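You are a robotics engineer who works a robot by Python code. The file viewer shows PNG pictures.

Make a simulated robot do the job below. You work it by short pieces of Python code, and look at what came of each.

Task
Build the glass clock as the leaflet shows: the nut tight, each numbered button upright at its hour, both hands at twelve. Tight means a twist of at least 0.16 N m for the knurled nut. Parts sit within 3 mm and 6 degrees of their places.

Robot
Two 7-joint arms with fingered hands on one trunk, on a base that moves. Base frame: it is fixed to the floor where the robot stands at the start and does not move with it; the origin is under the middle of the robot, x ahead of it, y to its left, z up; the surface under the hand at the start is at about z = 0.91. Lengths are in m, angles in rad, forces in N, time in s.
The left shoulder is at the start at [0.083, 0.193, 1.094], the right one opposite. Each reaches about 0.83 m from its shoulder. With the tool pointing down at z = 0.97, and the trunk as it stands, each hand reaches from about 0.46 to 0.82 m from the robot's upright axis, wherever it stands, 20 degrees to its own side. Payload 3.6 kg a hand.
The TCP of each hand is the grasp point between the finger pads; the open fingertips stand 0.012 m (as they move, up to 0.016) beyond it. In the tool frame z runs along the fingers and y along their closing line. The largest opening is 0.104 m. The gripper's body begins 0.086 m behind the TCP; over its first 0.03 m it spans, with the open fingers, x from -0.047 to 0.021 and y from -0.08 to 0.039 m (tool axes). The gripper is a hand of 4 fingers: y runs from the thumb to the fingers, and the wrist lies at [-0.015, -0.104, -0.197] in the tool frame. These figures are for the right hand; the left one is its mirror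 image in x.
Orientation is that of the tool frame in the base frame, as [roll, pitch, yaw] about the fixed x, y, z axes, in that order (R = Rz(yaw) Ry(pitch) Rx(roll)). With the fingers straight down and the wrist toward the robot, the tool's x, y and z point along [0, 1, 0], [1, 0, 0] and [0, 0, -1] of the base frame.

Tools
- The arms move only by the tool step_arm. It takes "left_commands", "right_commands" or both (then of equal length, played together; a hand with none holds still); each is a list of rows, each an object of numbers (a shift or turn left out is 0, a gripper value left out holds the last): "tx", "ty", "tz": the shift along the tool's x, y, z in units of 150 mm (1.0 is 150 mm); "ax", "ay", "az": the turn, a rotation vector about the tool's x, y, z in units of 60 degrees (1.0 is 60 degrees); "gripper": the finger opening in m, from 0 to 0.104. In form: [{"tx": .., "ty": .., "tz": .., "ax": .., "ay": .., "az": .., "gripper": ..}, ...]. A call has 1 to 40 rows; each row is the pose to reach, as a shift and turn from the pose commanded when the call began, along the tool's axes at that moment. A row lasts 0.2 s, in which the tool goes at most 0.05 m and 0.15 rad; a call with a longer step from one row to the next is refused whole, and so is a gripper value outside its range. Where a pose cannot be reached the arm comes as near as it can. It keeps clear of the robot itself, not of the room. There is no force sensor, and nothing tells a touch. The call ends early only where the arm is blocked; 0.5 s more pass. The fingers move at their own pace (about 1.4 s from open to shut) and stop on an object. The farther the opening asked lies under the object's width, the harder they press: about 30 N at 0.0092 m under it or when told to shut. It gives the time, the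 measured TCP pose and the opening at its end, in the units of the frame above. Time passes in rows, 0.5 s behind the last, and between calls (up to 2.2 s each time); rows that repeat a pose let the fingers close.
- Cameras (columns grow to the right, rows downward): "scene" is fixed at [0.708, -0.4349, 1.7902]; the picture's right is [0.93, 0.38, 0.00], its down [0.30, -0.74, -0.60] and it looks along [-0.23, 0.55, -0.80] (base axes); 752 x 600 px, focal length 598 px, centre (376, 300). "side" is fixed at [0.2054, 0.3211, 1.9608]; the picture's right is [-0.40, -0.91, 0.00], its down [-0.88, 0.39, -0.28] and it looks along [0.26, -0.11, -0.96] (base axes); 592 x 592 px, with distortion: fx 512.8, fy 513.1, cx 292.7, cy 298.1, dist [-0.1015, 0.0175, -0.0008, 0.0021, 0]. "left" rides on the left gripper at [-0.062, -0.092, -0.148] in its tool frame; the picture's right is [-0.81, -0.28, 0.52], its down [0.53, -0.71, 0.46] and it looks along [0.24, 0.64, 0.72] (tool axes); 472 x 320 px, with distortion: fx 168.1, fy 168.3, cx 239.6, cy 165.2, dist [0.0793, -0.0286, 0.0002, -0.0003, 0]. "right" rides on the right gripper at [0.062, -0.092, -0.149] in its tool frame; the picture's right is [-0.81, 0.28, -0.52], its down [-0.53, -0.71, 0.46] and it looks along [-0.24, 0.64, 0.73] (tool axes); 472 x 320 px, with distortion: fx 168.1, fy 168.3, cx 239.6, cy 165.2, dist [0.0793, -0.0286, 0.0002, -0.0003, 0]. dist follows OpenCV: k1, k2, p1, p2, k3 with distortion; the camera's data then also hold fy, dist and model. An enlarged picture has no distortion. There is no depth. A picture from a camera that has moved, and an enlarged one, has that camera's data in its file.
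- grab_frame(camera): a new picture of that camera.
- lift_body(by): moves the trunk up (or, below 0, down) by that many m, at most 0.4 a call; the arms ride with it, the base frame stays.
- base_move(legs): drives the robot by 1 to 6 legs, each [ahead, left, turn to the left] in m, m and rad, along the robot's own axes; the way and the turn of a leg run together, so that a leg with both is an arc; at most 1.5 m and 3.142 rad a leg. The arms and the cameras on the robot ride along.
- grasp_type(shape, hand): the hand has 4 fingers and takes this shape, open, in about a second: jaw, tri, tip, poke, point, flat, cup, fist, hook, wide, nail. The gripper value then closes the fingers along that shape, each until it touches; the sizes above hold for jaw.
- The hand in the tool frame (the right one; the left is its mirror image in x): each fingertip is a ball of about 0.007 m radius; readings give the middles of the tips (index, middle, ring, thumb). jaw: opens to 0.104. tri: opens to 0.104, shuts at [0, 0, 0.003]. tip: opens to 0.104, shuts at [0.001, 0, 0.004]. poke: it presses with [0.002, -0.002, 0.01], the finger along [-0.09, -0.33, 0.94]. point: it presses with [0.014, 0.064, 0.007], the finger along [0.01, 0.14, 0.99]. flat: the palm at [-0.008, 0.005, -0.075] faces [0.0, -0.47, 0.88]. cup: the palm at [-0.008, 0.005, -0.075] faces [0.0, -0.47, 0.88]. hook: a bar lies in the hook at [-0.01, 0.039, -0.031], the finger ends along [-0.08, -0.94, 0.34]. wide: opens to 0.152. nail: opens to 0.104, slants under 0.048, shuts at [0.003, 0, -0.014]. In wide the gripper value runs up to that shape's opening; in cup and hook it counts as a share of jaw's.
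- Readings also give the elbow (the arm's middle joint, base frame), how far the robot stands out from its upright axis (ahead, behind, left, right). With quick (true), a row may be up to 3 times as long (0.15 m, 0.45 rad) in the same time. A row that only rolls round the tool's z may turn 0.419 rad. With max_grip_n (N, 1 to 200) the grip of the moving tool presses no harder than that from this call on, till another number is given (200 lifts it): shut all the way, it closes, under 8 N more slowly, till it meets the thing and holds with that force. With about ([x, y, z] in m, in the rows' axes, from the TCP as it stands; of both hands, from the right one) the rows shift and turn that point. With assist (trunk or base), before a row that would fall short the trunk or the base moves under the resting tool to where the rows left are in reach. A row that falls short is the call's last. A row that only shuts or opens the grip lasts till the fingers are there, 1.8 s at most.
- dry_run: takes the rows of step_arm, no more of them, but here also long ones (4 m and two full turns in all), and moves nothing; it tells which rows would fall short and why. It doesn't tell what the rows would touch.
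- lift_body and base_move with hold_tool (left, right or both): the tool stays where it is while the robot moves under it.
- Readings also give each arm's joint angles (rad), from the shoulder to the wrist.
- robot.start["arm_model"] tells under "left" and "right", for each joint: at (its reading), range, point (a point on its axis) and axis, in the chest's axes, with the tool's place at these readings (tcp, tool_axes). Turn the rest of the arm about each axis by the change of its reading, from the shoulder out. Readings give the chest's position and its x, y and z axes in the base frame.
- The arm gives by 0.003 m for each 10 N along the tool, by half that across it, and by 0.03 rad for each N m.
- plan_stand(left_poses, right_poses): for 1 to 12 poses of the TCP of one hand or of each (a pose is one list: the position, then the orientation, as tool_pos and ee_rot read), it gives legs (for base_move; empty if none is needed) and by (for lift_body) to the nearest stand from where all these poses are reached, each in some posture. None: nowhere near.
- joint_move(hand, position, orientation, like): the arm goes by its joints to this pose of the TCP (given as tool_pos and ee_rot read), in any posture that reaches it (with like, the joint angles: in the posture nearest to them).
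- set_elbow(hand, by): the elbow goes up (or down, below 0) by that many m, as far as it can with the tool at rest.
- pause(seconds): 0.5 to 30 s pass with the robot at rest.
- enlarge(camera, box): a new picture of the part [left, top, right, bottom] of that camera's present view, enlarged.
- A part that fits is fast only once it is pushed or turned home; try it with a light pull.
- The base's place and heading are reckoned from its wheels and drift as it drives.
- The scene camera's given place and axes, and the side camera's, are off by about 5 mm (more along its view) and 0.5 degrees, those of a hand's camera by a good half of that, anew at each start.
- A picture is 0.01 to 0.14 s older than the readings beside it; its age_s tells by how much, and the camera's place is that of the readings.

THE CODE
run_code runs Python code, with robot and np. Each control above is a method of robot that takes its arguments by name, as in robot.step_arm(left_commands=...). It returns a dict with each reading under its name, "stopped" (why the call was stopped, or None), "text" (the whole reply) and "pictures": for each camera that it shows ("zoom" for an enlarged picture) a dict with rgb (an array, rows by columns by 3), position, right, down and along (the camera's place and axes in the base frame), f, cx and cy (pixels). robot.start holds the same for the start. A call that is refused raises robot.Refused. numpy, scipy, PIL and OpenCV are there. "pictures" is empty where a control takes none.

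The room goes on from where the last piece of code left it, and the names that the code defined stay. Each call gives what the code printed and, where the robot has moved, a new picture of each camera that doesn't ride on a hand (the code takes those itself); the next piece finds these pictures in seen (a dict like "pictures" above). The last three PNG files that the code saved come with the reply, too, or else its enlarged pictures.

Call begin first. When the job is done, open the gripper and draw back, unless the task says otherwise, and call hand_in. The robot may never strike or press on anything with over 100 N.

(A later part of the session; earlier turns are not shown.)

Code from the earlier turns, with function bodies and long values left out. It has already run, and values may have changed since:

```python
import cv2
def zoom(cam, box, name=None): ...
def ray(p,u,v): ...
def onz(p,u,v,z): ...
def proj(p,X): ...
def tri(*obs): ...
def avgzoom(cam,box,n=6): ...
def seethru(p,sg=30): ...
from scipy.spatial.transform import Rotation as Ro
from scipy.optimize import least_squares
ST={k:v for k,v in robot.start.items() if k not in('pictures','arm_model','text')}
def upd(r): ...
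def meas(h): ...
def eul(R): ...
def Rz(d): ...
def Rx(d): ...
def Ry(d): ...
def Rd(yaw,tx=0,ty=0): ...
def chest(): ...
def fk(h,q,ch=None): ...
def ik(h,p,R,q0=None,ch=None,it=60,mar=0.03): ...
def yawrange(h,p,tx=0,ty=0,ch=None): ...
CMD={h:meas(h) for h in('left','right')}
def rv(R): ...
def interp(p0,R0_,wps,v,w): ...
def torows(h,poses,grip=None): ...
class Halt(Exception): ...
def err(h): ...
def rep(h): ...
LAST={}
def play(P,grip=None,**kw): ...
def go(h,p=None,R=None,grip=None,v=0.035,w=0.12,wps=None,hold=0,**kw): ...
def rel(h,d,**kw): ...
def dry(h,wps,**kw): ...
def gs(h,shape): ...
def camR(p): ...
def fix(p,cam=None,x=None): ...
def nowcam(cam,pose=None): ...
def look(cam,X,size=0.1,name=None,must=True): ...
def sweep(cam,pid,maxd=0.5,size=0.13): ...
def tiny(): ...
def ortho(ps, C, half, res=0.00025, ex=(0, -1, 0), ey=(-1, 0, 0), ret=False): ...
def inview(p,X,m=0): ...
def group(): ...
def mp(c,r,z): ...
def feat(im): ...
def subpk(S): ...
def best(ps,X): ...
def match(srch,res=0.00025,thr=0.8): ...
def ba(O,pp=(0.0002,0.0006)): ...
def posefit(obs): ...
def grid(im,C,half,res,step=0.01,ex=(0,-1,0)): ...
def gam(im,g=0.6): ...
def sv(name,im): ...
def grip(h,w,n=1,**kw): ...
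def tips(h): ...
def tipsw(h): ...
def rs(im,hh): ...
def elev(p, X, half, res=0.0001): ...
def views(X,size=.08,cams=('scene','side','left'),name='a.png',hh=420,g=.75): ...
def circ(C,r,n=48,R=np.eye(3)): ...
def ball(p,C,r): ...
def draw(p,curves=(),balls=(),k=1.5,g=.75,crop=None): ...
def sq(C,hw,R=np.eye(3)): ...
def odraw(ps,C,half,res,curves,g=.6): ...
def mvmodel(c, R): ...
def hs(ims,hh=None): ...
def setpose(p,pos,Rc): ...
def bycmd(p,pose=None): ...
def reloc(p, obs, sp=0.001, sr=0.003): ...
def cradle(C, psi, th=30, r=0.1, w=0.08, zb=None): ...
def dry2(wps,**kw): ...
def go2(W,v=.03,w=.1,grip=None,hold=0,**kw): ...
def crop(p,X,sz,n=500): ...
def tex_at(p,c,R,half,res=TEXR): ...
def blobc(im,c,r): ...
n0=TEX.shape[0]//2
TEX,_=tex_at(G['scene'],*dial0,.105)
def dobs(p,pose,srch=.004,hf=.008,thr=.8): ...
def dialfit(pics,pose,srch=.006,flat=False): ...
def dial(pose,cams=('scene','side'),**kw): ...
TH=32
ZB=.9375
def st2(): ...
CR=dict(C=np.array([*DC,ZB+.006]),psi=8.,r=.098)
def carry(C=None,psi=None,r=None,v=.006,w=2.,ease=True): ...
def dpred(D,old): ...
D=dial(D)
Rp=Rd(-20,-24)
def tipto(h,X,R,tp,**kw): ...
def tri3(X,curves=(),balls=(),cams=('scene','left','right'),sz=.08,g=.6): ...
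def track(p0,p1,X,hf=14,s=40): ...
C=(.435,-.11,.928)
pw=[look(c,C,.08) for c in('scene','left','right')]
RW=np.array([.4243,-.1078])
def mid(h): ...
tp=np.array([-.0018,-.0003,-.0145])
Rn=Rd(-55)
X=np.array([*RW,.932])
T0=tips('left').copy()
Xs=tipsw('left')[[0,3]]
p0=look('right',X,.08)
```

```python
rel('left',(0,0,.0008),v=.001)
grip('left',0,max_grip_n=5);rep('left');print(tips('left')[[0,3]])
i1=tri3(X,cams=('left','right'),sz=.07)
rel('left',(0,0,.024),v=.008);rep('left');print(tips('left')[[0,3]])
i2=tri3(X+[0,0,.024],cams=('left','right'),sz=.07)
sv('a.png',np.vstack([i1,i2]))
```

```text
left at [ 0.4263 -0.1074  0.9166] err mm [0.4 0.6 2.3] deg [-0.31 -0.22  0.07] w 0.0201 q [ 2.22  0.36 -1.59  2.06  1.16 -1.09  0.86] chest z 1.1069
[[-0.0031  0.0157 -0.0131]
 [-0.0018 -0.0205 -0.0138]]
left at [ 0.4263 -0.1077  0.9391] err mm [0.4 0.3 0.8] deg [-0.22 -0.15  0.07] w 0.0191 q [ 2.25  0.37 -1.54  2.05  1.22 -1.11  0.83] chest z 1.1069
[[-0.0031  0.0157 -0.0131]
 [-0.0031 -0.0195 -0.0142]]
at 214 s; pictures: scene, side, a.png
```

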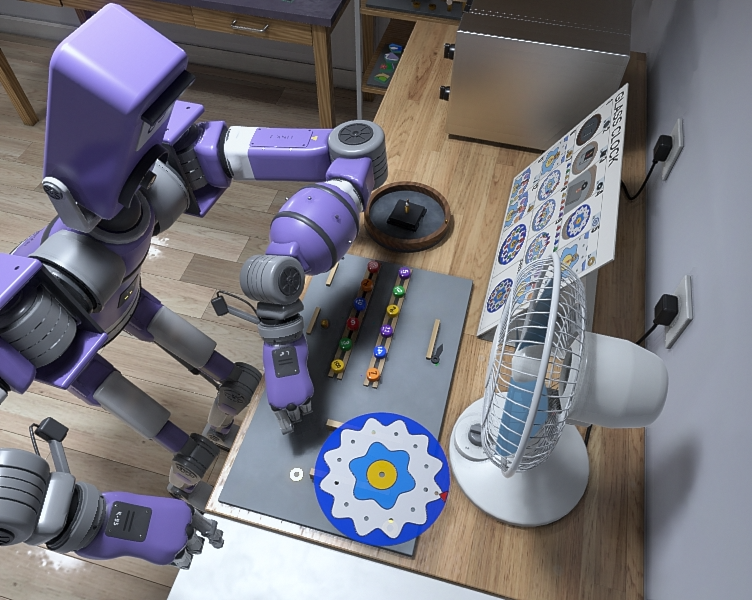

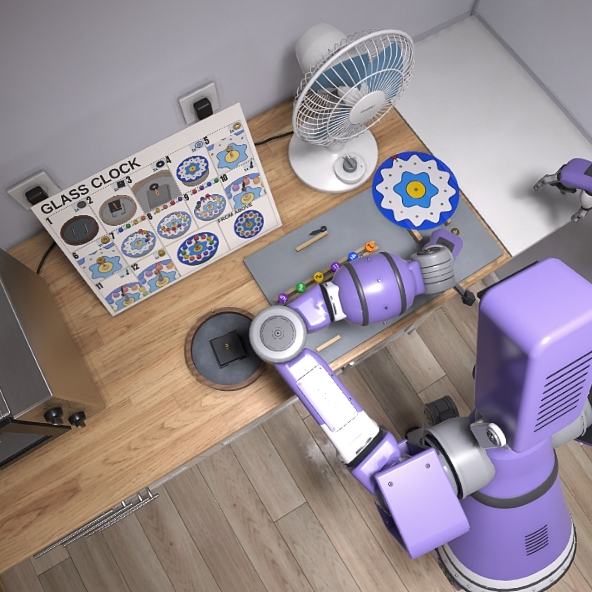

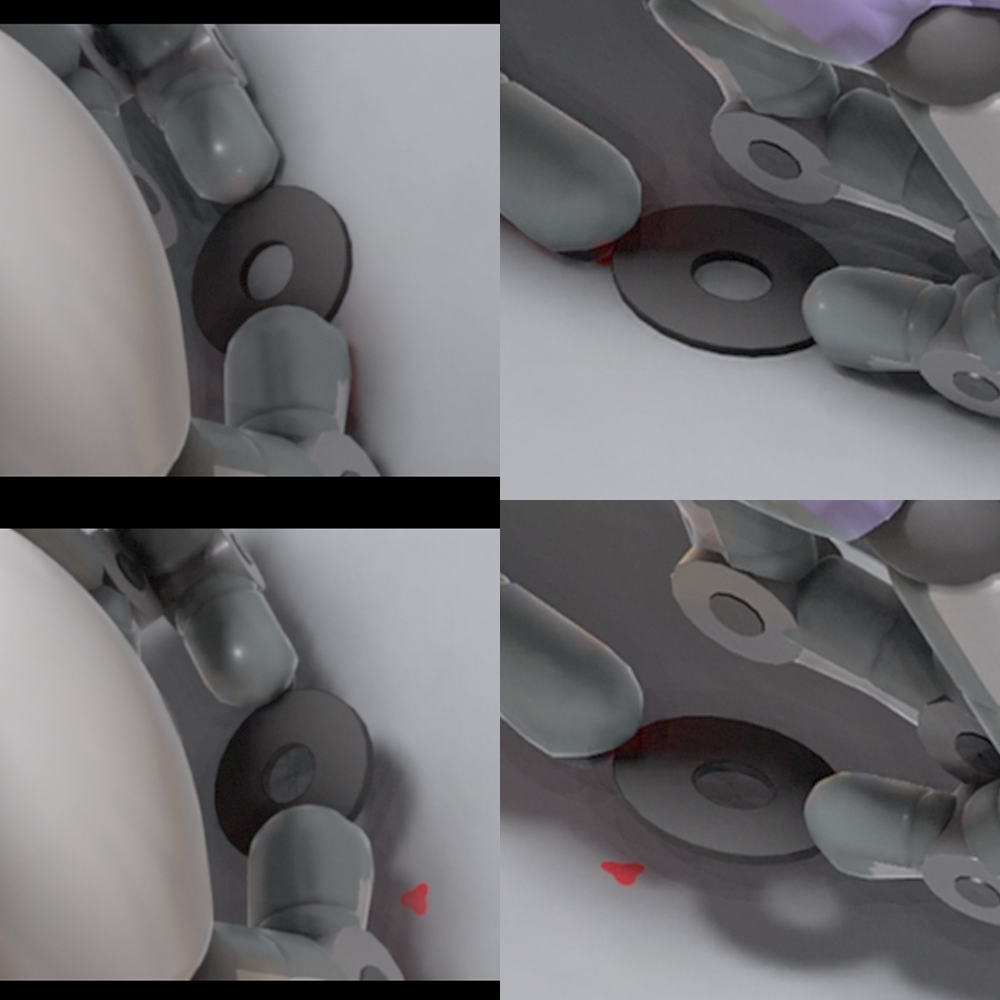

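```python
def edgefit(pics,model,x0,srch=(.002,.001,.0005),prior=None,verbose=True,minG=2.0):
    # model(x,p) -> (points Nx3, tangents Nx3); x is fitted to the strongest edges along the normals
    x=np.array(x0,float);Gs=[]
    for p in pics:
        im=(255*(p['rgb']/255.)**.7).astype(np.float32);Gs.append(cv2.GaussianBlur(im,(0,0),1.0))
    for sr in srch:
        OB=[]
        for p,g in zip(pics,Gs):
            X,T=model(x,p);uv=proj(p,X);t=proj(p,X+T*1e-4)-uv;t/=np.linalg.norm(t,axis=1)[:,None]+1e-12;n=np.stack([-t[:,1],t[:,0]],1)
            k=p['f']/((X.mean(0)-p['position'])@p['along']);L=max(3,int(sr*k));s=np.arange(-L-1,L+1.01,.5)
            pr=0
            for dt in(-1.5,0,1.5):
                q=(uv[:,None]+dt*t[:,None]+s[None,:,None]*n[:,None]).astype(np.float32);pr=pr+cv2.remap(g,q[...,0],q[...,1],cv2.INTER_LINEAR,borderMode=cv2.BORDER_REPLICATE)/3
            d=np.linalg.norm(pr[:,2:]-pr[:,:-2],axis=2);s2=s[1:-1];j=np.argmax(d*np.exp(-.5*(s2/(1.5*L))**2),1);ok=(j>0)&(j<len(s2)-1)&(d[np.arange(len(j)),j]>minG)
            j=np.clip(j,1,len(s2)-2);i=np.arange(len(j));den=d[i,j-1]-2*d[i,j]+d[i,j+1];off=s2[j]+.5*np.clip(.5*(d[i,j-1]-d[i,j+1])/np.where(np.abs(den)<1e-6,-1,den),-1,1)
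            OB.append((ok,uv+off[:,None]*n,n,k))
        def f(x):
            e=[(((proj(p,model(x,p)[0])-o[1])*o[2]).sum(1)/o[3]/.0001)[o[0]] for p,o in zip(pics,OB)]
            return np.r_[np.concatenate(e),(x-x0)/(prior if prior is not None else .01)]
        s=least_squares(f,x,loss='soft_l1',x_scale=.001);s=least_squares(f,s.x,loss='cauchy',x_scale=.001);x=s.x
    r=np.abs(s.fun[:-len(x)])
    LAST['inl']=(r<1.5).mean()
    if verbose: print('   fit',(x*1000).round(2),'inliers %.2f of %d'%((r<1.5).mean(),len(r)))
    return x
def ringmodel(ro,ri,th,n=60,R=np.eye(3),off=None):
    t=np.linspace(0,2*np.pi,n,endpoint=False);e0=np.stack([np.cos(t),np.sin(t),0*t],1);t0=np.stack([-np.sin(t),np.cos(t),0*t],1)
    def m(x,p):
        Rr=Ro.from_rotvec([x[3],x[4],0]).as_matrix()@R if len(x)>3 else R;e=e0@Rr.T;T=t0@Rr.T;near=(e@(p['position']-x[:3])>0)[:,None];up=Rr[:,2]
        A=[x[:3]+ro*e-near*th*up];B=[T]
        if ri: A.append((x[:3]+ri*e-(~near)*th*up)[::2]);B.append(T[::2])
        return np.vstack(A),np.vstack(B)
    return m
def dots(p,model,x,X=None,sz=.05,g=.65,extra=()):
    q=crop(p,x[:3] if X is None else X,sz);im=draw(q,extra,k=1,g=g)
    for u,v in proj(q,model(x,p)[0]): cv2.circle(im,(int(u*16),int(v*16)),20,(0,255,0),-1,cv2.LINE_AA,4)
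    return im
wp=np.array([-.0023,-.0015,-.0135])
rel('left',(0,0,.07),v=.02)
tipto('left',(.47,.15,1.02),Rd(-25),wp,v=.03)
SC=np.array([.4419,.3697])
ps=[look(c,(*SC,.96),.06) for c in('scene','side','left')]
sv('b.png',hs([draw(p,mvmodel((*SC,.942),Rz(-.3)),crop=((*SC,.955),.06)) for p in ps]))
SHP=ps
tipto('left',(*SC,1.02),Rd(0),wp,v=.03);tipto('left',(*SC,.985),Rd(0),wp,v=.01);rep('left')
X=np.array([*SC,.98]);ps=[look('scene',X,.05),bycmd(look('left',X,.05))]
rm=ringmodel(.013,.0044,.002)
x=edgefit(ps,rm,np.r_[SC,.985,0,0],srch=(.003,.002,.001,.0005),prior=np.array([.005]*3+[.2]*2))
sv('a.png',hs([dots(p,rm,x,X,.06,extra=mvmodel((*SC,.942),Rz(-.3))[2:]) for p in ps]))
```

```text
left at [0.4433 0.3734 0.9705] err mm [-0.1  1.4 -1. ] deg [-0.11  0.15 -0.05] w 0.0193 q [ 2.19  1.66 -1.37  2.18  1.38 -1.22  0.56] chest z 1.1104
   fit [ 442.6   371.75  983.43 -115.72   74.97] inliers 0.34 of 146
at 221 s; pictures: scene, side, b.png, a.png
```

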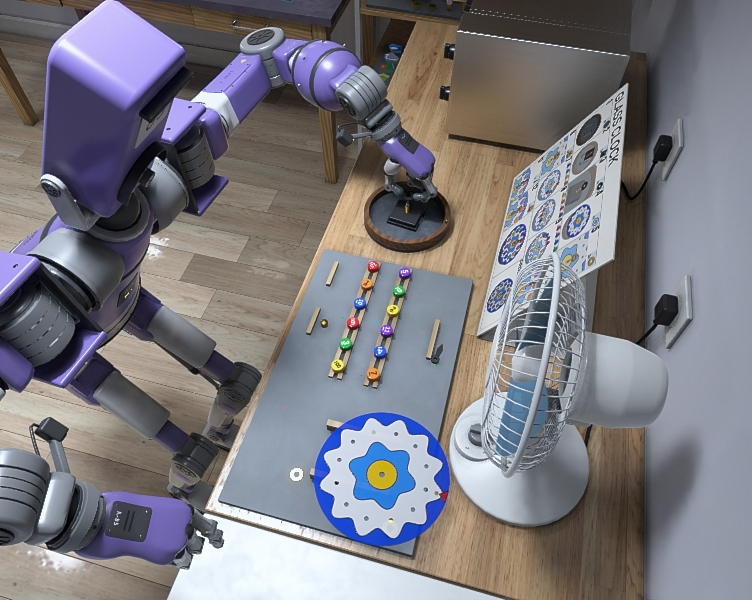

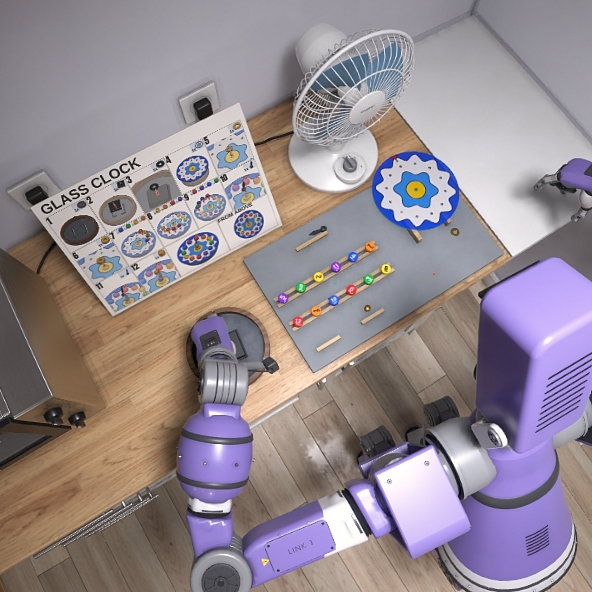

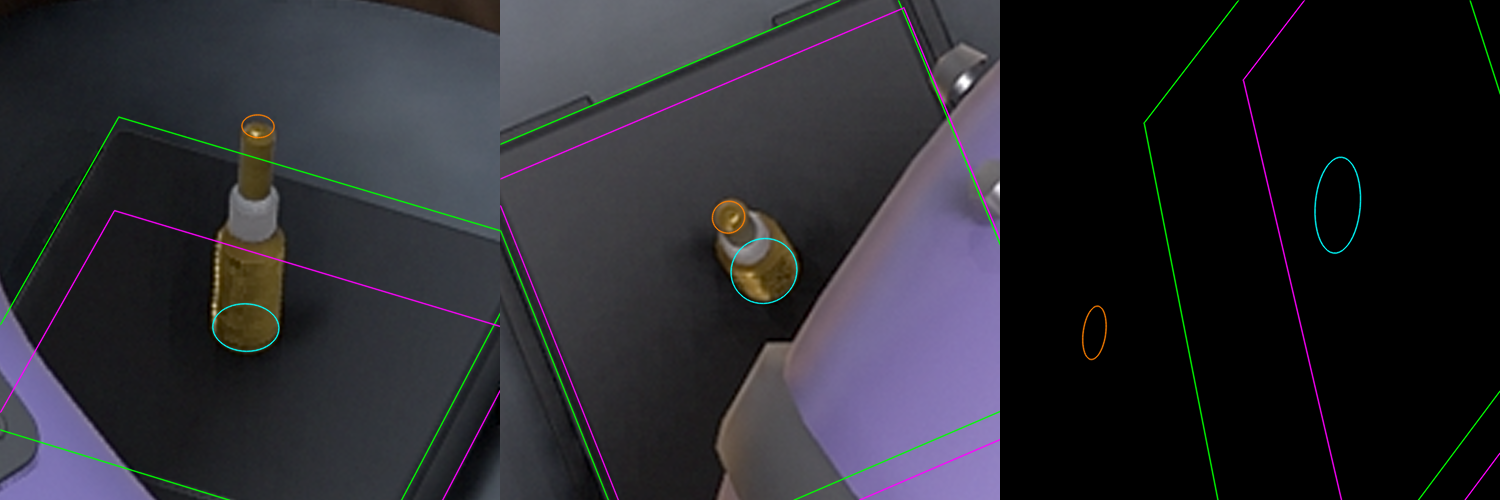

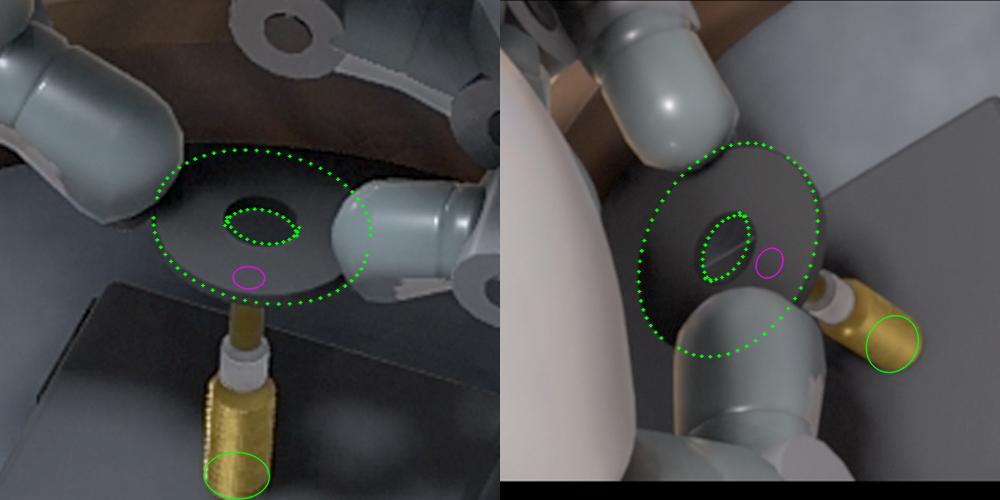

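```python
SC=np.array([.4419,.3695])
rel('left',(*(SC-x[:2]),0),v=.002);rel('left',(0,0,-.014),v=.003);rep('left')
x0=np.r_[SC,x[2]-.014,x[3:]];X=np.array([*SC,.965]);ps=[look('scene',X,.05),bycmd(look('left',X,.05))]
x=edgefit(ps,rm,x0,srch=(.002,.001,.0005),prior=np.array([.005]*3+[.2]*2))
sv('a.png',hs([dots(p,rm,x,X,.05,extra=mvmodel((*SC,.942),Rz(-.3))[2:],g=.5) for p in ps]))
```

```text
left at [0.4416 0.3696 0.9581] err mm [-1.1 -0.1  0.6] deg [-0.11  0.03 -0.05] w 0.0188 q [ 2.16  1.67 -1.39  2.2   1.35 -1.18  0.58] chest z 1.1104
   fit [441.42 369.49 969.65 -47.8   13.66] inliers 0.51 of 148
at 223 s; pictures: scene, side, a.png
```

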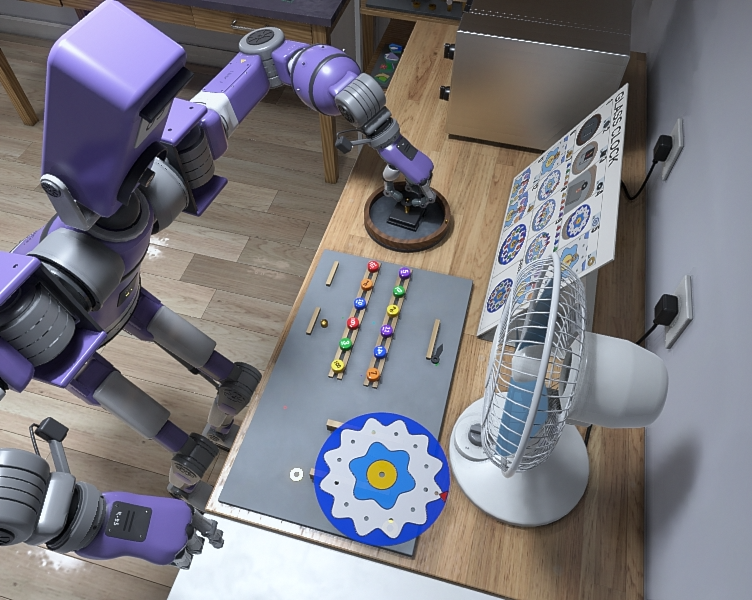

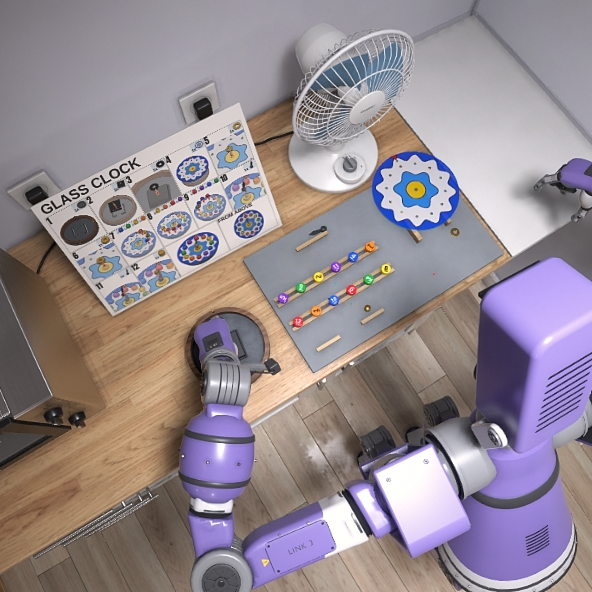

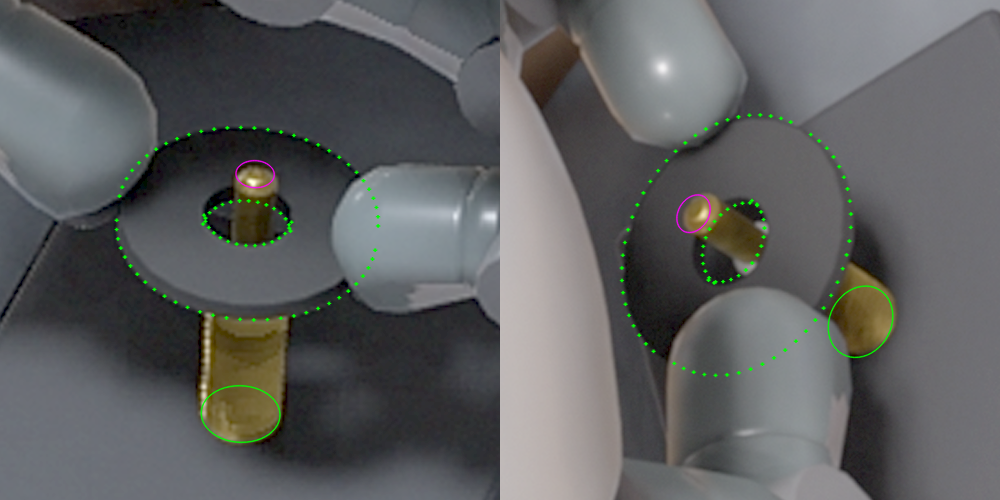

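```python
rel('left',(.0005,0,0),v=.002);rel('left',(0,0,-.013),v=.0015);rep('left')
x0=np.r_[SC,x[2]-.013,x[3:]];X=np.array([*SC,.96]);ps=[look('scene',X,.05),bycmd(look('left',X,.05))]
x=edgefit(ps,rm,x0,srch=(.002,.001,.0005),prior=np.array([.005]*3+[.2]*2))
sv('a.png',hs([dots(p,rm,x,X,.06,extra=mvmodel((*SC,.942),Rz(-.3))[2:],g=.5) for p in ps]))
```

```text
left at [0.4424 0.3709 0.9454] err mm [-0.8  1.2  0.9] deg [-0.11  0.03 -0.05] w 0.0188 q [ 2.14  1.67 -1.41  2.2   1.32 -1.14  0.59] chest z 1.1104
   fit [ 441.86  370.1   956.6  -123.53 -141.02] inliers 0.33 of 137
at 226 s; pictures: scene, side, a.png
```

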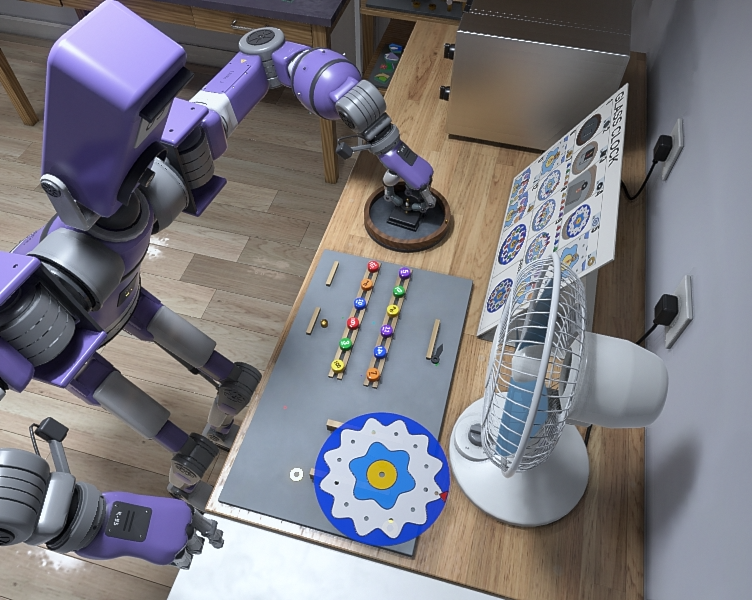

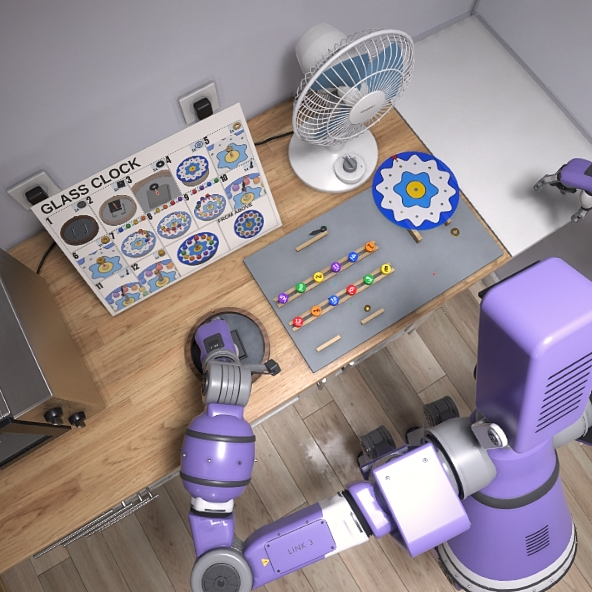

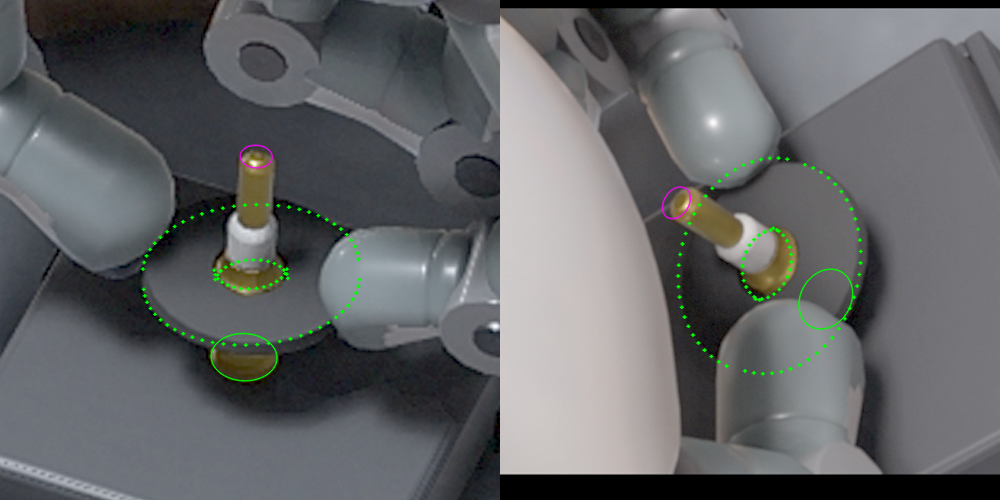

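```python
rel('left',(0,0,-.011),v=.0015);rep('left')
grip('left',.04);rel('left',(0,0,.06),v=.012);go('left',(.38,.47,1.06),Rd(-15))
X=np.array([*SC,.95]);ps=[look(c,X,.06) for c in('scene','side','left')]
x=edgefit(ps[:2],rm,np.r_[SC,.944,0,0],srch=(.002,.001,.0005),prior=np.array([.005]*3+[.2]*2))
sv('a.png',hs([dots(p,rm,x,X,.06,extra=mvmodel((*SC,.942),Rz(-.3))[2:],g=.5) for p in ps]))
# case ring and pin
pc=[look(c,(*SC,.943),.19) for c in('scene','side')]
t=np.linspace(0,2*np.pi,120,endpoint=False);e0=np.stack([np.cos(t),np.sin(t),0*t],1);t0=np.stack([-np.sin(t),np.cos(t),0*t],1)
def casem(x,p):
    far=(e0@(p['position']-x[:3]))<0
    return np.vstack([x[:3]+x[3]*e0[far],x[:3]+x[4]*e0[~far]]),np.vstack([t0[far],t0[~far]])
xc=edgefit(pc,casem,np.r_[SC,.9432,.0855,.0755])
PN=np.array([xc[0]+.081,xc[1]-.0004,.9475]);pp=[look(c,PN,.03) for c in('scene','side','left')]
sv('b.png',hs([draw(p,[circ((*PN[:2],xc[2]),.002),circ((*PN[:2],xc[2]+.007),.002)],crop=(PN,.025)) for p in pp]))
```

```text
left at [0.4426 0.371  0.9327] err mm [-0.6  1.3 -0.8] deg [-0.11  0.03 -0.05] w 0.0192 q [ 2.11  1.68 -1.43  2.21  1.29 -1.11  0.6 ] chest z 1.1104
   fit [441.5  369.63 943.7    1.53  -3.36] inliers 0.64 of 172
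   fit [441.92 369.63 943.11  85.97  76.16] inliers 0.70 of 240
at 232 s; pictures: scene, side, a.png, b.png
```

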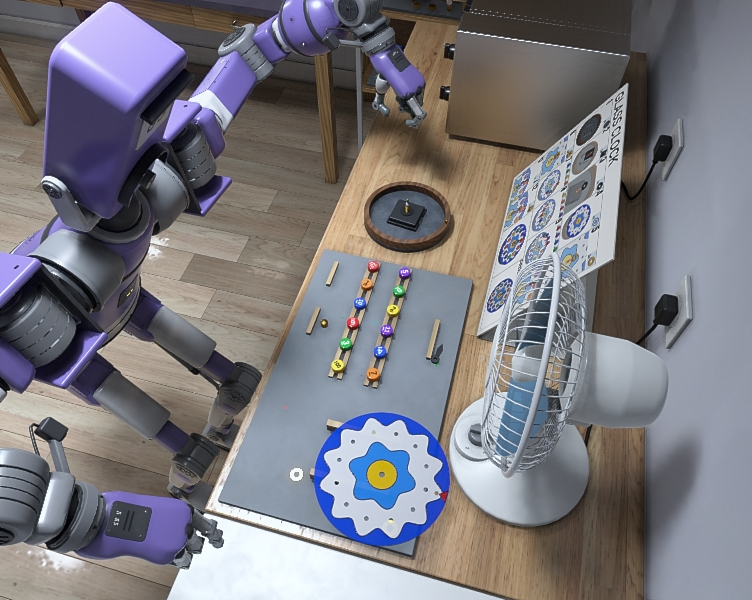

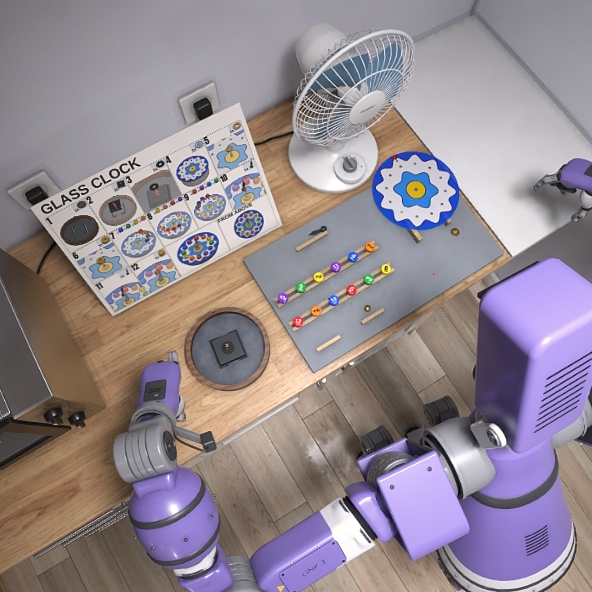

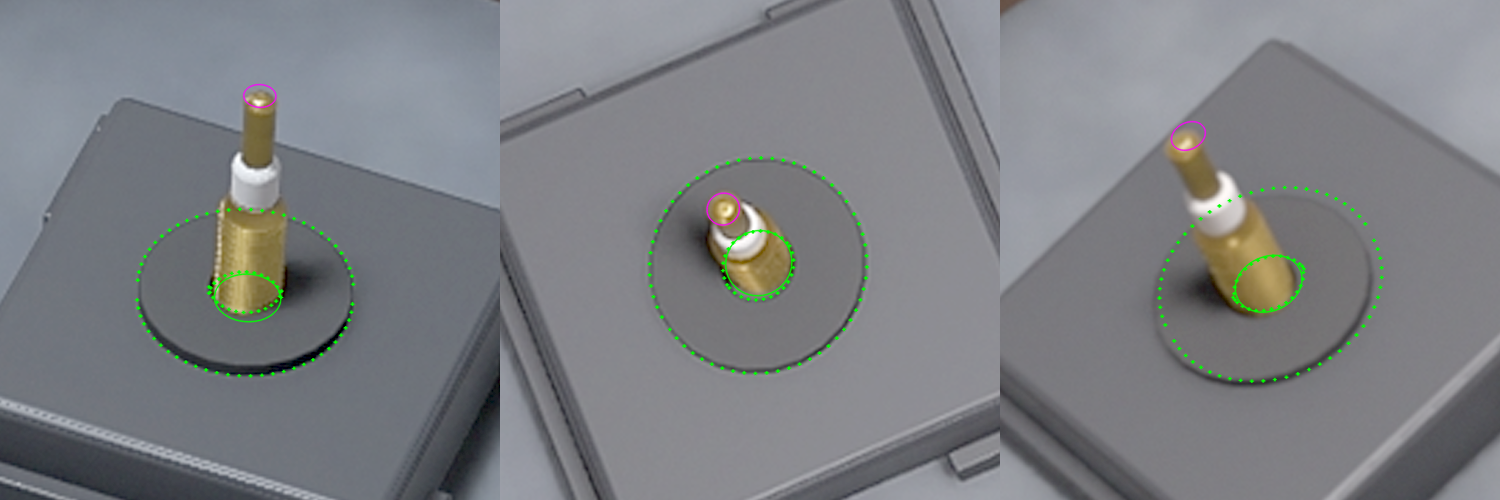

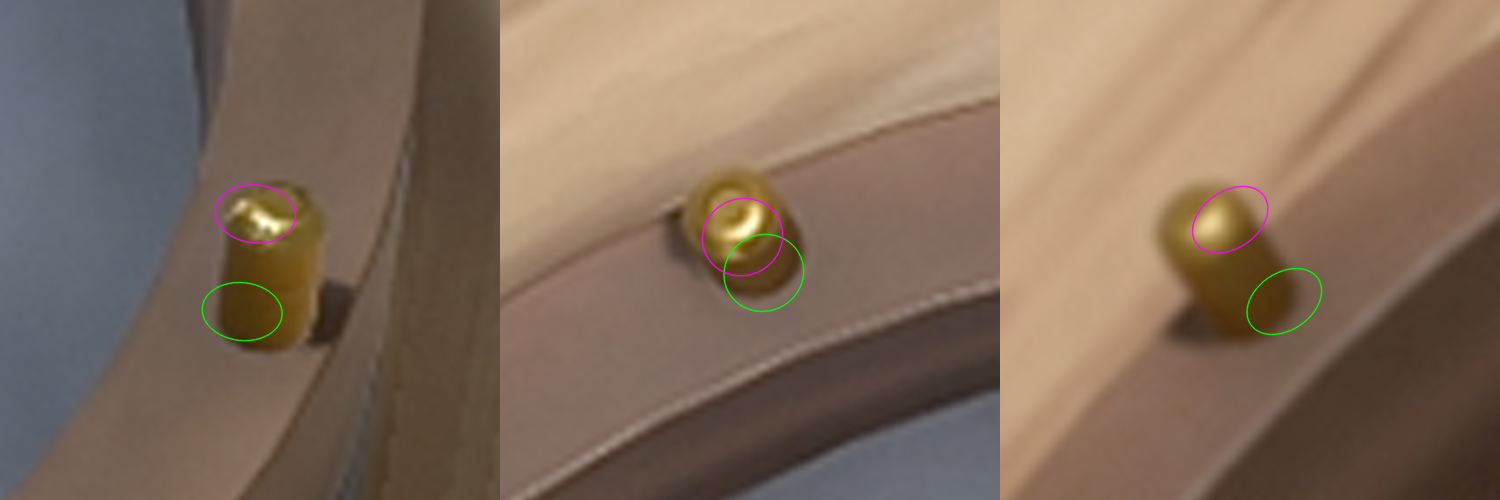

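```python
g=cv2.cvtColor(TEX,cv2.COLOR_RGB2GRAY)
sv('b.png',hs([rs(TEX[n0-470:n0-290,n0-90:n0+90],450),rs(TEX[n0-60:n0+60,n0-60:n0+60],450)]))
gs('left','tip');grip('left',.08,max_grip_n=12);grip('right',.08,max_grip_n=12)
D=dial(D)
go('left',(.48,.2,1.05),Rd(0))
PS=10
CR.update(C=np.array([D[0][0]-.06,D[0][1],1.0]),psi=PS,r=.111);go2(cradle(CR['C'],PS,TH,r=.111))
carry((*D[0][:2],.975),v=.02)
print(dry2([cradle(c_,ps_,TH,r=.099) for c_,ps_ in(((.52,-.12,.975),PS),((.49,.15,.985),PS),((*SC,.985),PS-3.6),((*SC,.935),PS-3.6))]))
st2();rep('left');rep('right')
```

```text
dial [ 600.4 -147.3  950.1] rpy [0.02 0.11 3.33] n [('scene', 40), ('side', 38)] res 0.054000000000000006
every row is in reach
   left err [-0.2  1.4 -1.7] [0.01 0.08 0.16] tips [[0.0, 46.6, 4.1], [0.3, -48.9, 2.4]] 0.0835
   right err [ 8.2 -1.3  1. ] [ 0.29 -0.23 -3.51] tips [[-0.4, 47.0, 4.5], [-0.1, -48.0, 2.6]] 0.0807
left at [ 0.5825 -0.0453  0.9758] err mm [-0.2  1.4 -1.7] deg [0.01 0.08 0.16] w 0.0835 q [ 2.02  0.51 -1.32  1.86  0.88 -1.26  1.74] chest z 1.1148
right at [ 0.6263 -0.2492  0.9785] err mm [ 8.2 -1.3  1. ] deg [ 0.29 -0.23 -3.51] w 0.0807 q [ 2.1   1.07 -1.41  1.43 -1.26  0.93 -2.8 ] chest z 1.1148
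at 240 s; pictures: scene, side, b.png
```

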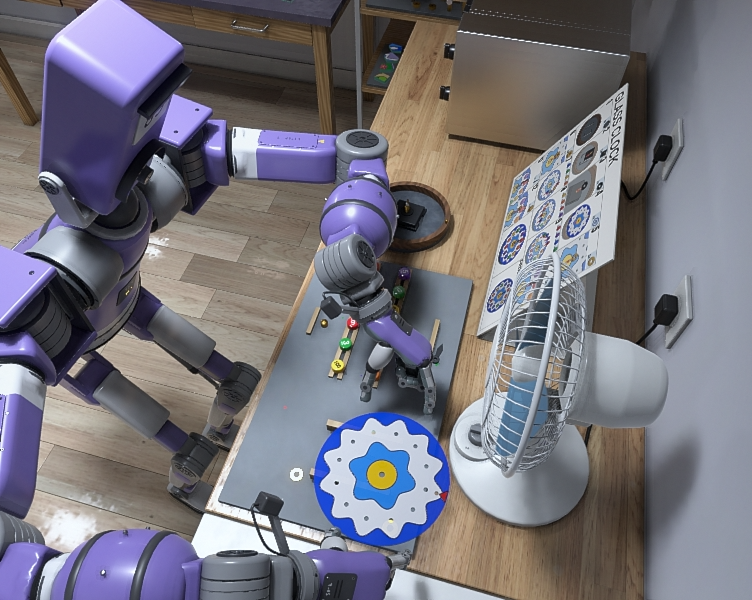

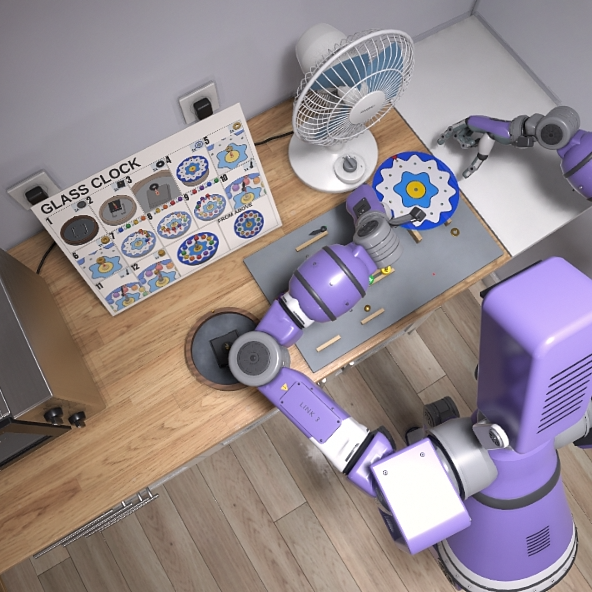

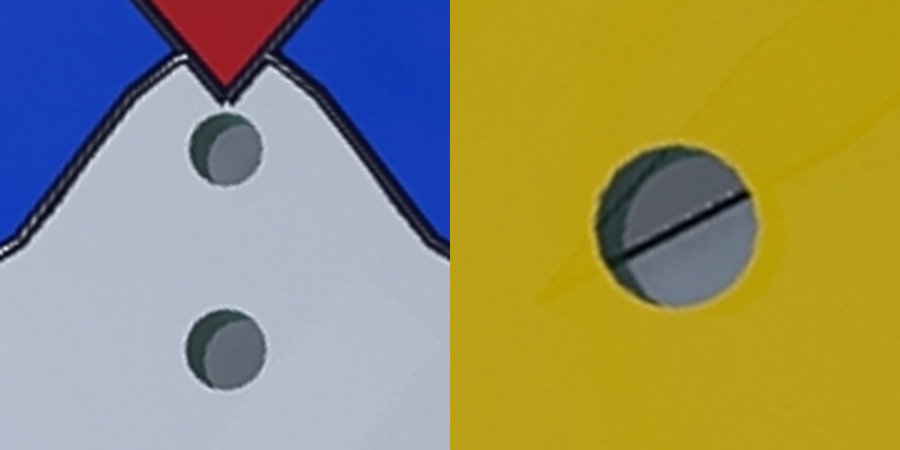

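```python
print(LAST['r']['text'])
upd(robot.pause(seconds=1));st2();tiny()
```

```text
t: 240.0
left_tool_pos: [0.5825, -0.0453, 0.9758]
left_ee_rot: [-3.14, 0.558, 1.749]
left_grip_width: 0.0835
left_shape: tip
left_fingertips: [[0.0, 0.0466, 0.0041], [0.0092, -0.0038, -0.0475], [0.0249, -0.0068, -0.0549], [0.0003, -0.0489, 0.0024]]
left_joint angles: [2.021, 0.508, -1.325, 1.861, 0.878, -1.262, 1.74]
left_elbow: [0.3681, 0.3157, 1.0769]
right_tool_pos: [0.6263, -0.2492, 0.9785]
right_ee_rot: [3.136, -0.563, 1.687]
right_grip_width: 0.0807
right_shape: tip
right_fingertips: [[-0.0004, 0.047, 0.0045], [-0.0083, -0.0044, -0.0465], [-0.0243, -0.0073, -0.0552], [-0.0001, -0.048, 0.0026]]
right_joint angles: [2.105, 1.068, -1.414, 1.429, -1.262, 0.927, -2.801]
right_elbow: [0.2573, -0.4545, 1.1039]
left joints allow a turn about the tool's z of: [0.873, -2.094]
right joints allow a turn about the tool's z of: [2.094, 0.0]
trunk travel left (down, up): [-0.335, 0.201]
robot x, y, heading: [0.0004, -0.0013, 0.002]
stands out: [0.685, 0.277, 0.384, 0.516]
chest position: [0.0645, 0.0001, 1.1148]
chest axes: [[0.844, 0.0, -0.5364], [0.0, 1.0, 0.0], [0.5364, 0.0, 0.844]]
   left err [-0.7  1.3 -1.7] [ 0.03 -0.02  0.17] tips [[0.0, 46.6, 4.1], [0.3, -48.9, 2.4]] 0.0835
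   right err [ 8.1 -1.2  1.3] [ 0.31 -0.33 -3.52] tips [[-0.4, 47.0, 4.5], [-0.1, -48.0, 2.6]] 0.0807
at 241 s; pictures: scene, side, t.png
```

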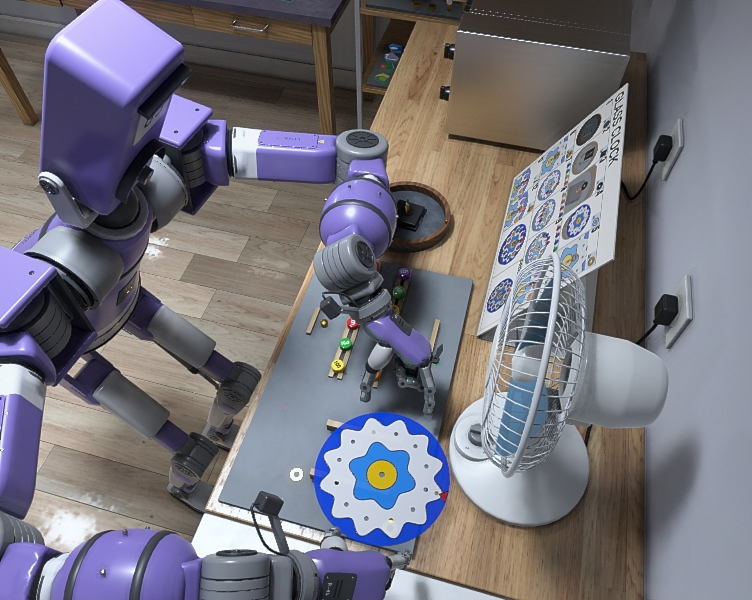

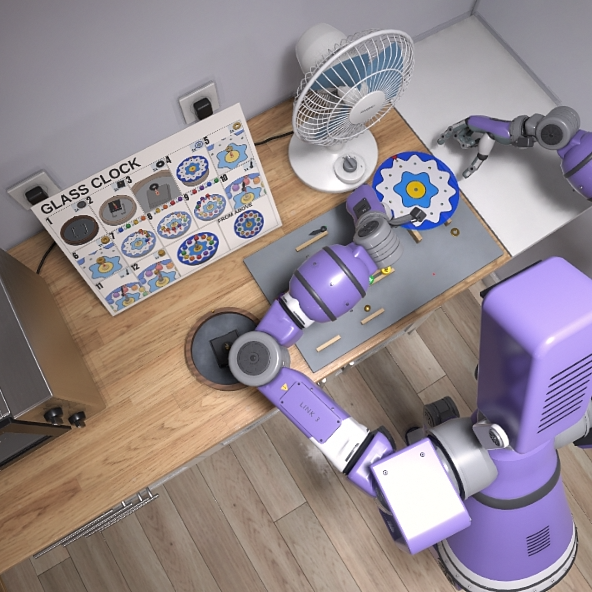

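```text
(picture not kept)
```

```python
KNOWN=('t:','left_','right_','left joints','right joints','trunk travel','robot x','stands out','chest ')
def play(P,grip=None,tol=(6,2),**kw):
    n=len(next(iter(P.values())))
    for s in range(0,n,40):
        args={}
        for h in P:
            g=grip.get(h) if isinstance(grip,dict) else grip
            if g is not None and np.ndim(g): g=g[s:s+40]
            args[h+'_commands']=torows(h,P[h][s:s+40],g)
        r=upd(robot.step_arm(**args,**kw));LAST['r']=r
        for h in P: CMD[h]=P[h][s:s+40][-1]
        ex=[l for l in r['text'].split('\n') if not l.startswith(KNOWN)]
        if ex: print('NOTE',ex)
        off=[h for h in P if np.linalg.norm(err(h)[0])>tol[0] or np.linalg.norm(err(h)[1])>tol[1]]
        if r['stopped'] is not None or off:
            for h in P: rep(h)
            if r['stopped'] is not None:
                for h in P: CMD[h]=meas(h)
            raise Halt(str(r['stopped'])+str(off))
    return r
def resync(h,n=6):
    # in free air: average the reading noise over a few small moves
    CMD[h]=meas(h);p0,R0_=CMD[h];E=[];A=[]
    for i in range(n):
        go(h,p0+[0,0,.004*((i+1)%2)],R0_@Rx(.5*((i+1)%2)));e,a=err(h);E.append(e);A.append(a)
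    e=np.mean(E,0)/1000;a=np.radians(np.mean(A,0));print('resync',e*1000,np.degrees(a),np.std(E,0))
    CMD[h]=(CMD[h][0]+e,Ro.from_rotvec(a).as_matrix()@CMD[h][1])
CMD['right']=meas('right')
PS=5;CR.update(psi=PS);go2(cradle(CR['C'],PS,TH,r=.111));st2();rep('right')
resync('right');go2(cradle(CR['C'],PS,TH,r=.111));st2();rep('right')
print(dry2([cradle(c_,ps_,TH,r=.099) for c_,ps_ in(((*D[0][:2],.935),PS),((.52,-.12,.975),PS),((*SC,.985),PS-3.6),((*SC,.935),PS-3.6))]));tiny()
```

```text
left err [1.2 1.6 0.3] [ 0.26 -0.01 -0.1 ] tips [[0.0, 46.6, 4.1], [0.3, -48.9, 2.4]] 0.0835
   right err [-1.1 -1.5  1.3] [ 0.14  0.09 -0.18] tips [[-0.4, 47.0, 4.5], [-0.1, -48.0, 2.6]] 0.0807
right at [ 0.6082 -0.2505  0.9788] err mm [-1.1 -1.5  1.3] deg [ 0.14  0.09 -0.18] w 0.0807 q [ 2.11  1.13 -1.43  1.54 -1.31  0.91 -2.71] chest z 1.1148
resync [ 0.6667  0.6333 -0.65  ] [-0.0825  0.0714  0.0202] [0.4679 0.5406 0.2566]
   left err [1.1 1.5 0.7] [ 0.26 -0.01 -0.04] tips [[0.0, 46.6, 4.1], [0.3, -48.9, 2.4]] 0.0835
   right err [ 0.2  1.  -0.6] [ 0.14 -0.02 -0.02] tips [[-0.4, 47.0, 4.5], [-0.1, -48.0, 2.6]] 0.0807
right at [ 0.6095 -0.248   0.9769] err mm [ 0.2  1.  -0.6] deg [ 0.14 -0.02 -0.02] w 0.0807 q [ 2.09  1.12 -1.42  1.53 -1.32  0.89 -2.71] chest z 1.1214
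every row is in reach
at 246 s; pictures: scene, side, t.png
```

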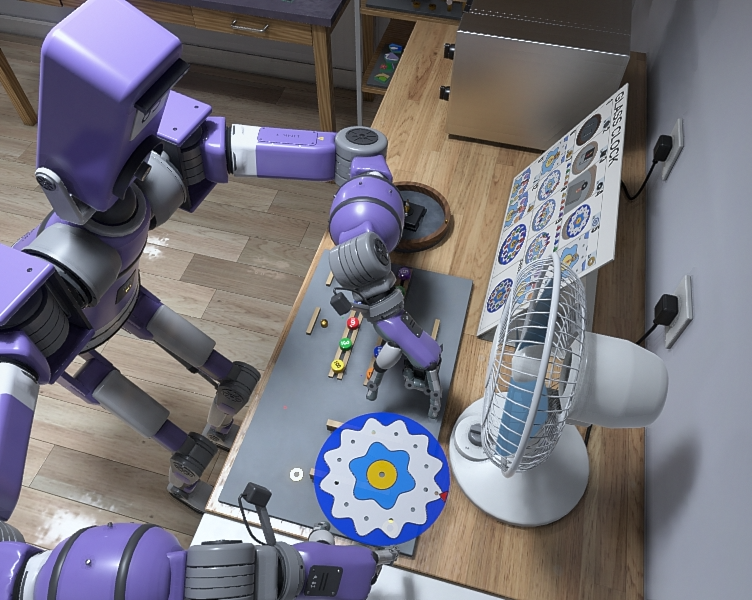

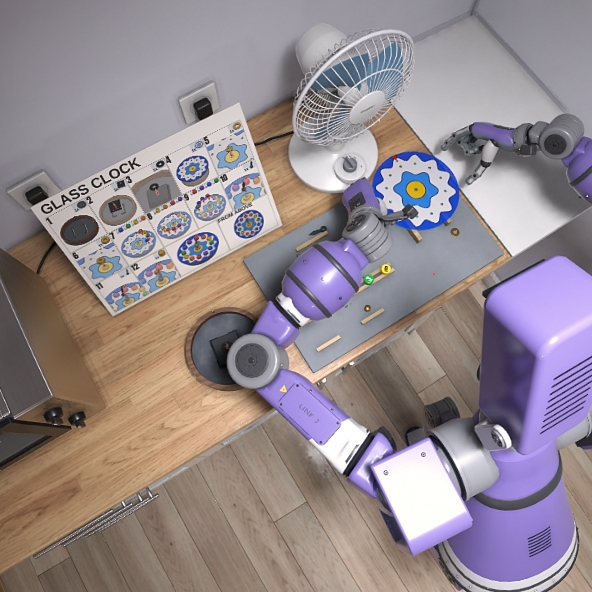

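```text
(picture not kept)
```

```python
def gap():
    return round((np.linalg.norm(meas('left')[0]-meas('right')[0])-np.linalg.norm(CMD['left'][0]-CMD['right'][0]))*1000,1)
PATH=[(.53,-.13,.98),(.51,0,.98),(.49,.12,.985),(.47,.24,.99),(*SC,.99)]
carry(r=.104)
for c_ in PATH:
    carry(c_,psi=PS if c_[1]<.2 else 1.4,v=.012);print(np.round(c_,3),gap(),err('left')[0].round(1),err('right')[0].round(1),np.round(ST['left_joint angles'],2),np.round(ST['right_joint angles'],2),ST['left_elbow'],ST['chest position'][2])
tiny()
```

```text
[ 0.53 -0.13  0.98] 1.9 [-0.7  1.6  1. ] [-1.  -0.3  1.3] [ 1.98  0.61 -1.3   2.1   0.89 -1.29  1.77] [ 2.09  1.3  -1.42  1.9  -1.45  0.86 -2.47] [0.3476, 0.3533, 1.0803] 1.1229
[0.51 0.   0.98] 2.1 [ 0.   1.5 -0.6] [ 0.5 -0.6 -0. ] [ 1.91  1.07 -1.21  2.26  1.08 -1.12  1.53] [ 2.12  1.07 -1.45  2.11 -1.84  0.9  -1.9 ] [0.2506, 0.4521, 1.0863] 1.1245
[0.49  0.12  0.985] 2.6 [-0.7  0.9 -1.3] [-0.6 -1.7 -0.2] [ 1.83  1.46 -1.14  2.23  1.4  -0.9   1.11] [ 2.14  0.73 -1.48  2.14 -2.09  1.06 -1.48] [0.1382, 0.5015, 1.1062] 1.1251
[0.47 0.24 0.99] 2.5 [ 0.6  1.4 -0.6] [-1.  -1.2  0.8] [ 1.78  1.68 -1.13  1.96  1.92 -0.86  0.42] [ 2.16  0.32 -1.48  2.04 -2.24  1.28 -1.17] [0.0778, 0.5057, 1.1276] 1.1251
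[0.442 0.37  0.99 ] 0.8 [-0.1  0.7  0.5] [-1.2 -0.2 -1. ] [ 1.84  1.76 -1.22  1.59  2.24 -1.05 -0.09] [ 2.19 -0.11 -1.5   1.71 -2.28  1.33 -1.08] [0.0517, 0.5037, 1.1329] 1.123
at 259 s; pictures: scene, side, t.png
```

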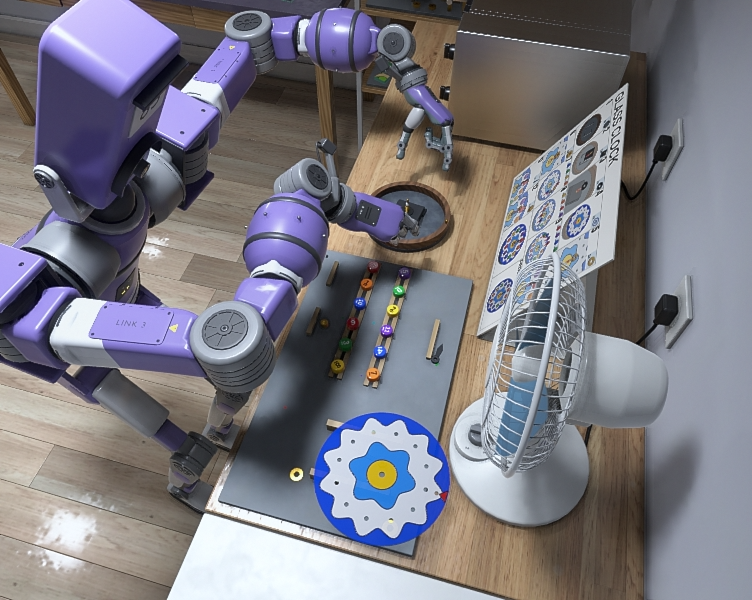

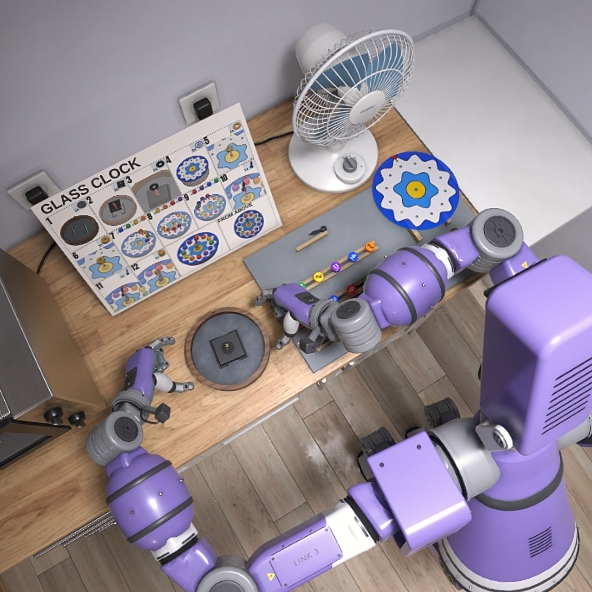

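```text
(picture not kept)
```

```python
for c_ in PATH[-2::-1]: carry(c_,psi=PS,v=.025)
carry((*D[0][:2],.975),r=.111,v=.015);st2();rep('right')
carry((*D[0][:2],ZB),v=.005);carry(r=.102,ease=False);D=dial(D);carry(r=.0982,ease=False);D=dial(D);st2()
o=carry((*CR['C'][:2],ZB+.008),v=.003);D=dial(dpred(D,o));st2();tiny()
```

```text
left err [ 1.   0.5 -0. ] [-0.1   0.21 -0.09] tips [[0.0, 46.6, 4.1], [0.3, -48.9, 2.4]] 0.0835
   right err [-0.4  0.9 -0.1] [0.01 0.18 0.11] tips [[-0.4, 47.0, 4.5], [-0.1, -48.0, 2.6]] 0.0807
right at [ 0.6089 -0.2481  0.9774] err mm [-0.4  0.9 -0.1] deg [0.01 0.18 0.11] w 0.0807 q [ 2.07  1.12 -1.43  1.53 -1.32  0.88 -2.72] chest z 1.1268
dial [ 600.4 -147.3  950.1] rpy [-0.    0.09  3.33] n [('scene', 40), ('side', 34)] res 0.056999999999999995
dial [ 599.4 -147.1  950.9] rpy [1.81 0.2  3.86] n [('scene', 40), ('side', 34)] res 0.049
   left err [ 1.   3.1 -1.6] [-0.11  0.21  0.03] tips [[-0.2, 41.9, 5.5], [2.6, -42.1, 4.4]] 0.0794
   right err [-0.2 -0.9 -0.8] [-0.27  0.15 -0.18] tips [[-1.0, 47.2, 4.3], [-2.0, -48.4, 3.0]] 0.0801
dial [ 598.3 -145.6  959.1] rpy [2.1  0.96 4.26] n [('scene', 40), ('side', 34)] res 0.05
   left err [-0.5  3.1 -1.5] [-0.11  0.21  0.03] tips [[1.7, 45.2, 4.2], [2.5, -44.9, 3.4]] 0.0762
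   right err [-0.5 -3.6 -0.8] [-0.28  0.25 -0.06] tips [[0.8, 46.4, 4.6], [1.4, -48.9, 2.8]] 0.0817
at 272 s; pictures: scene, side, t.png
```

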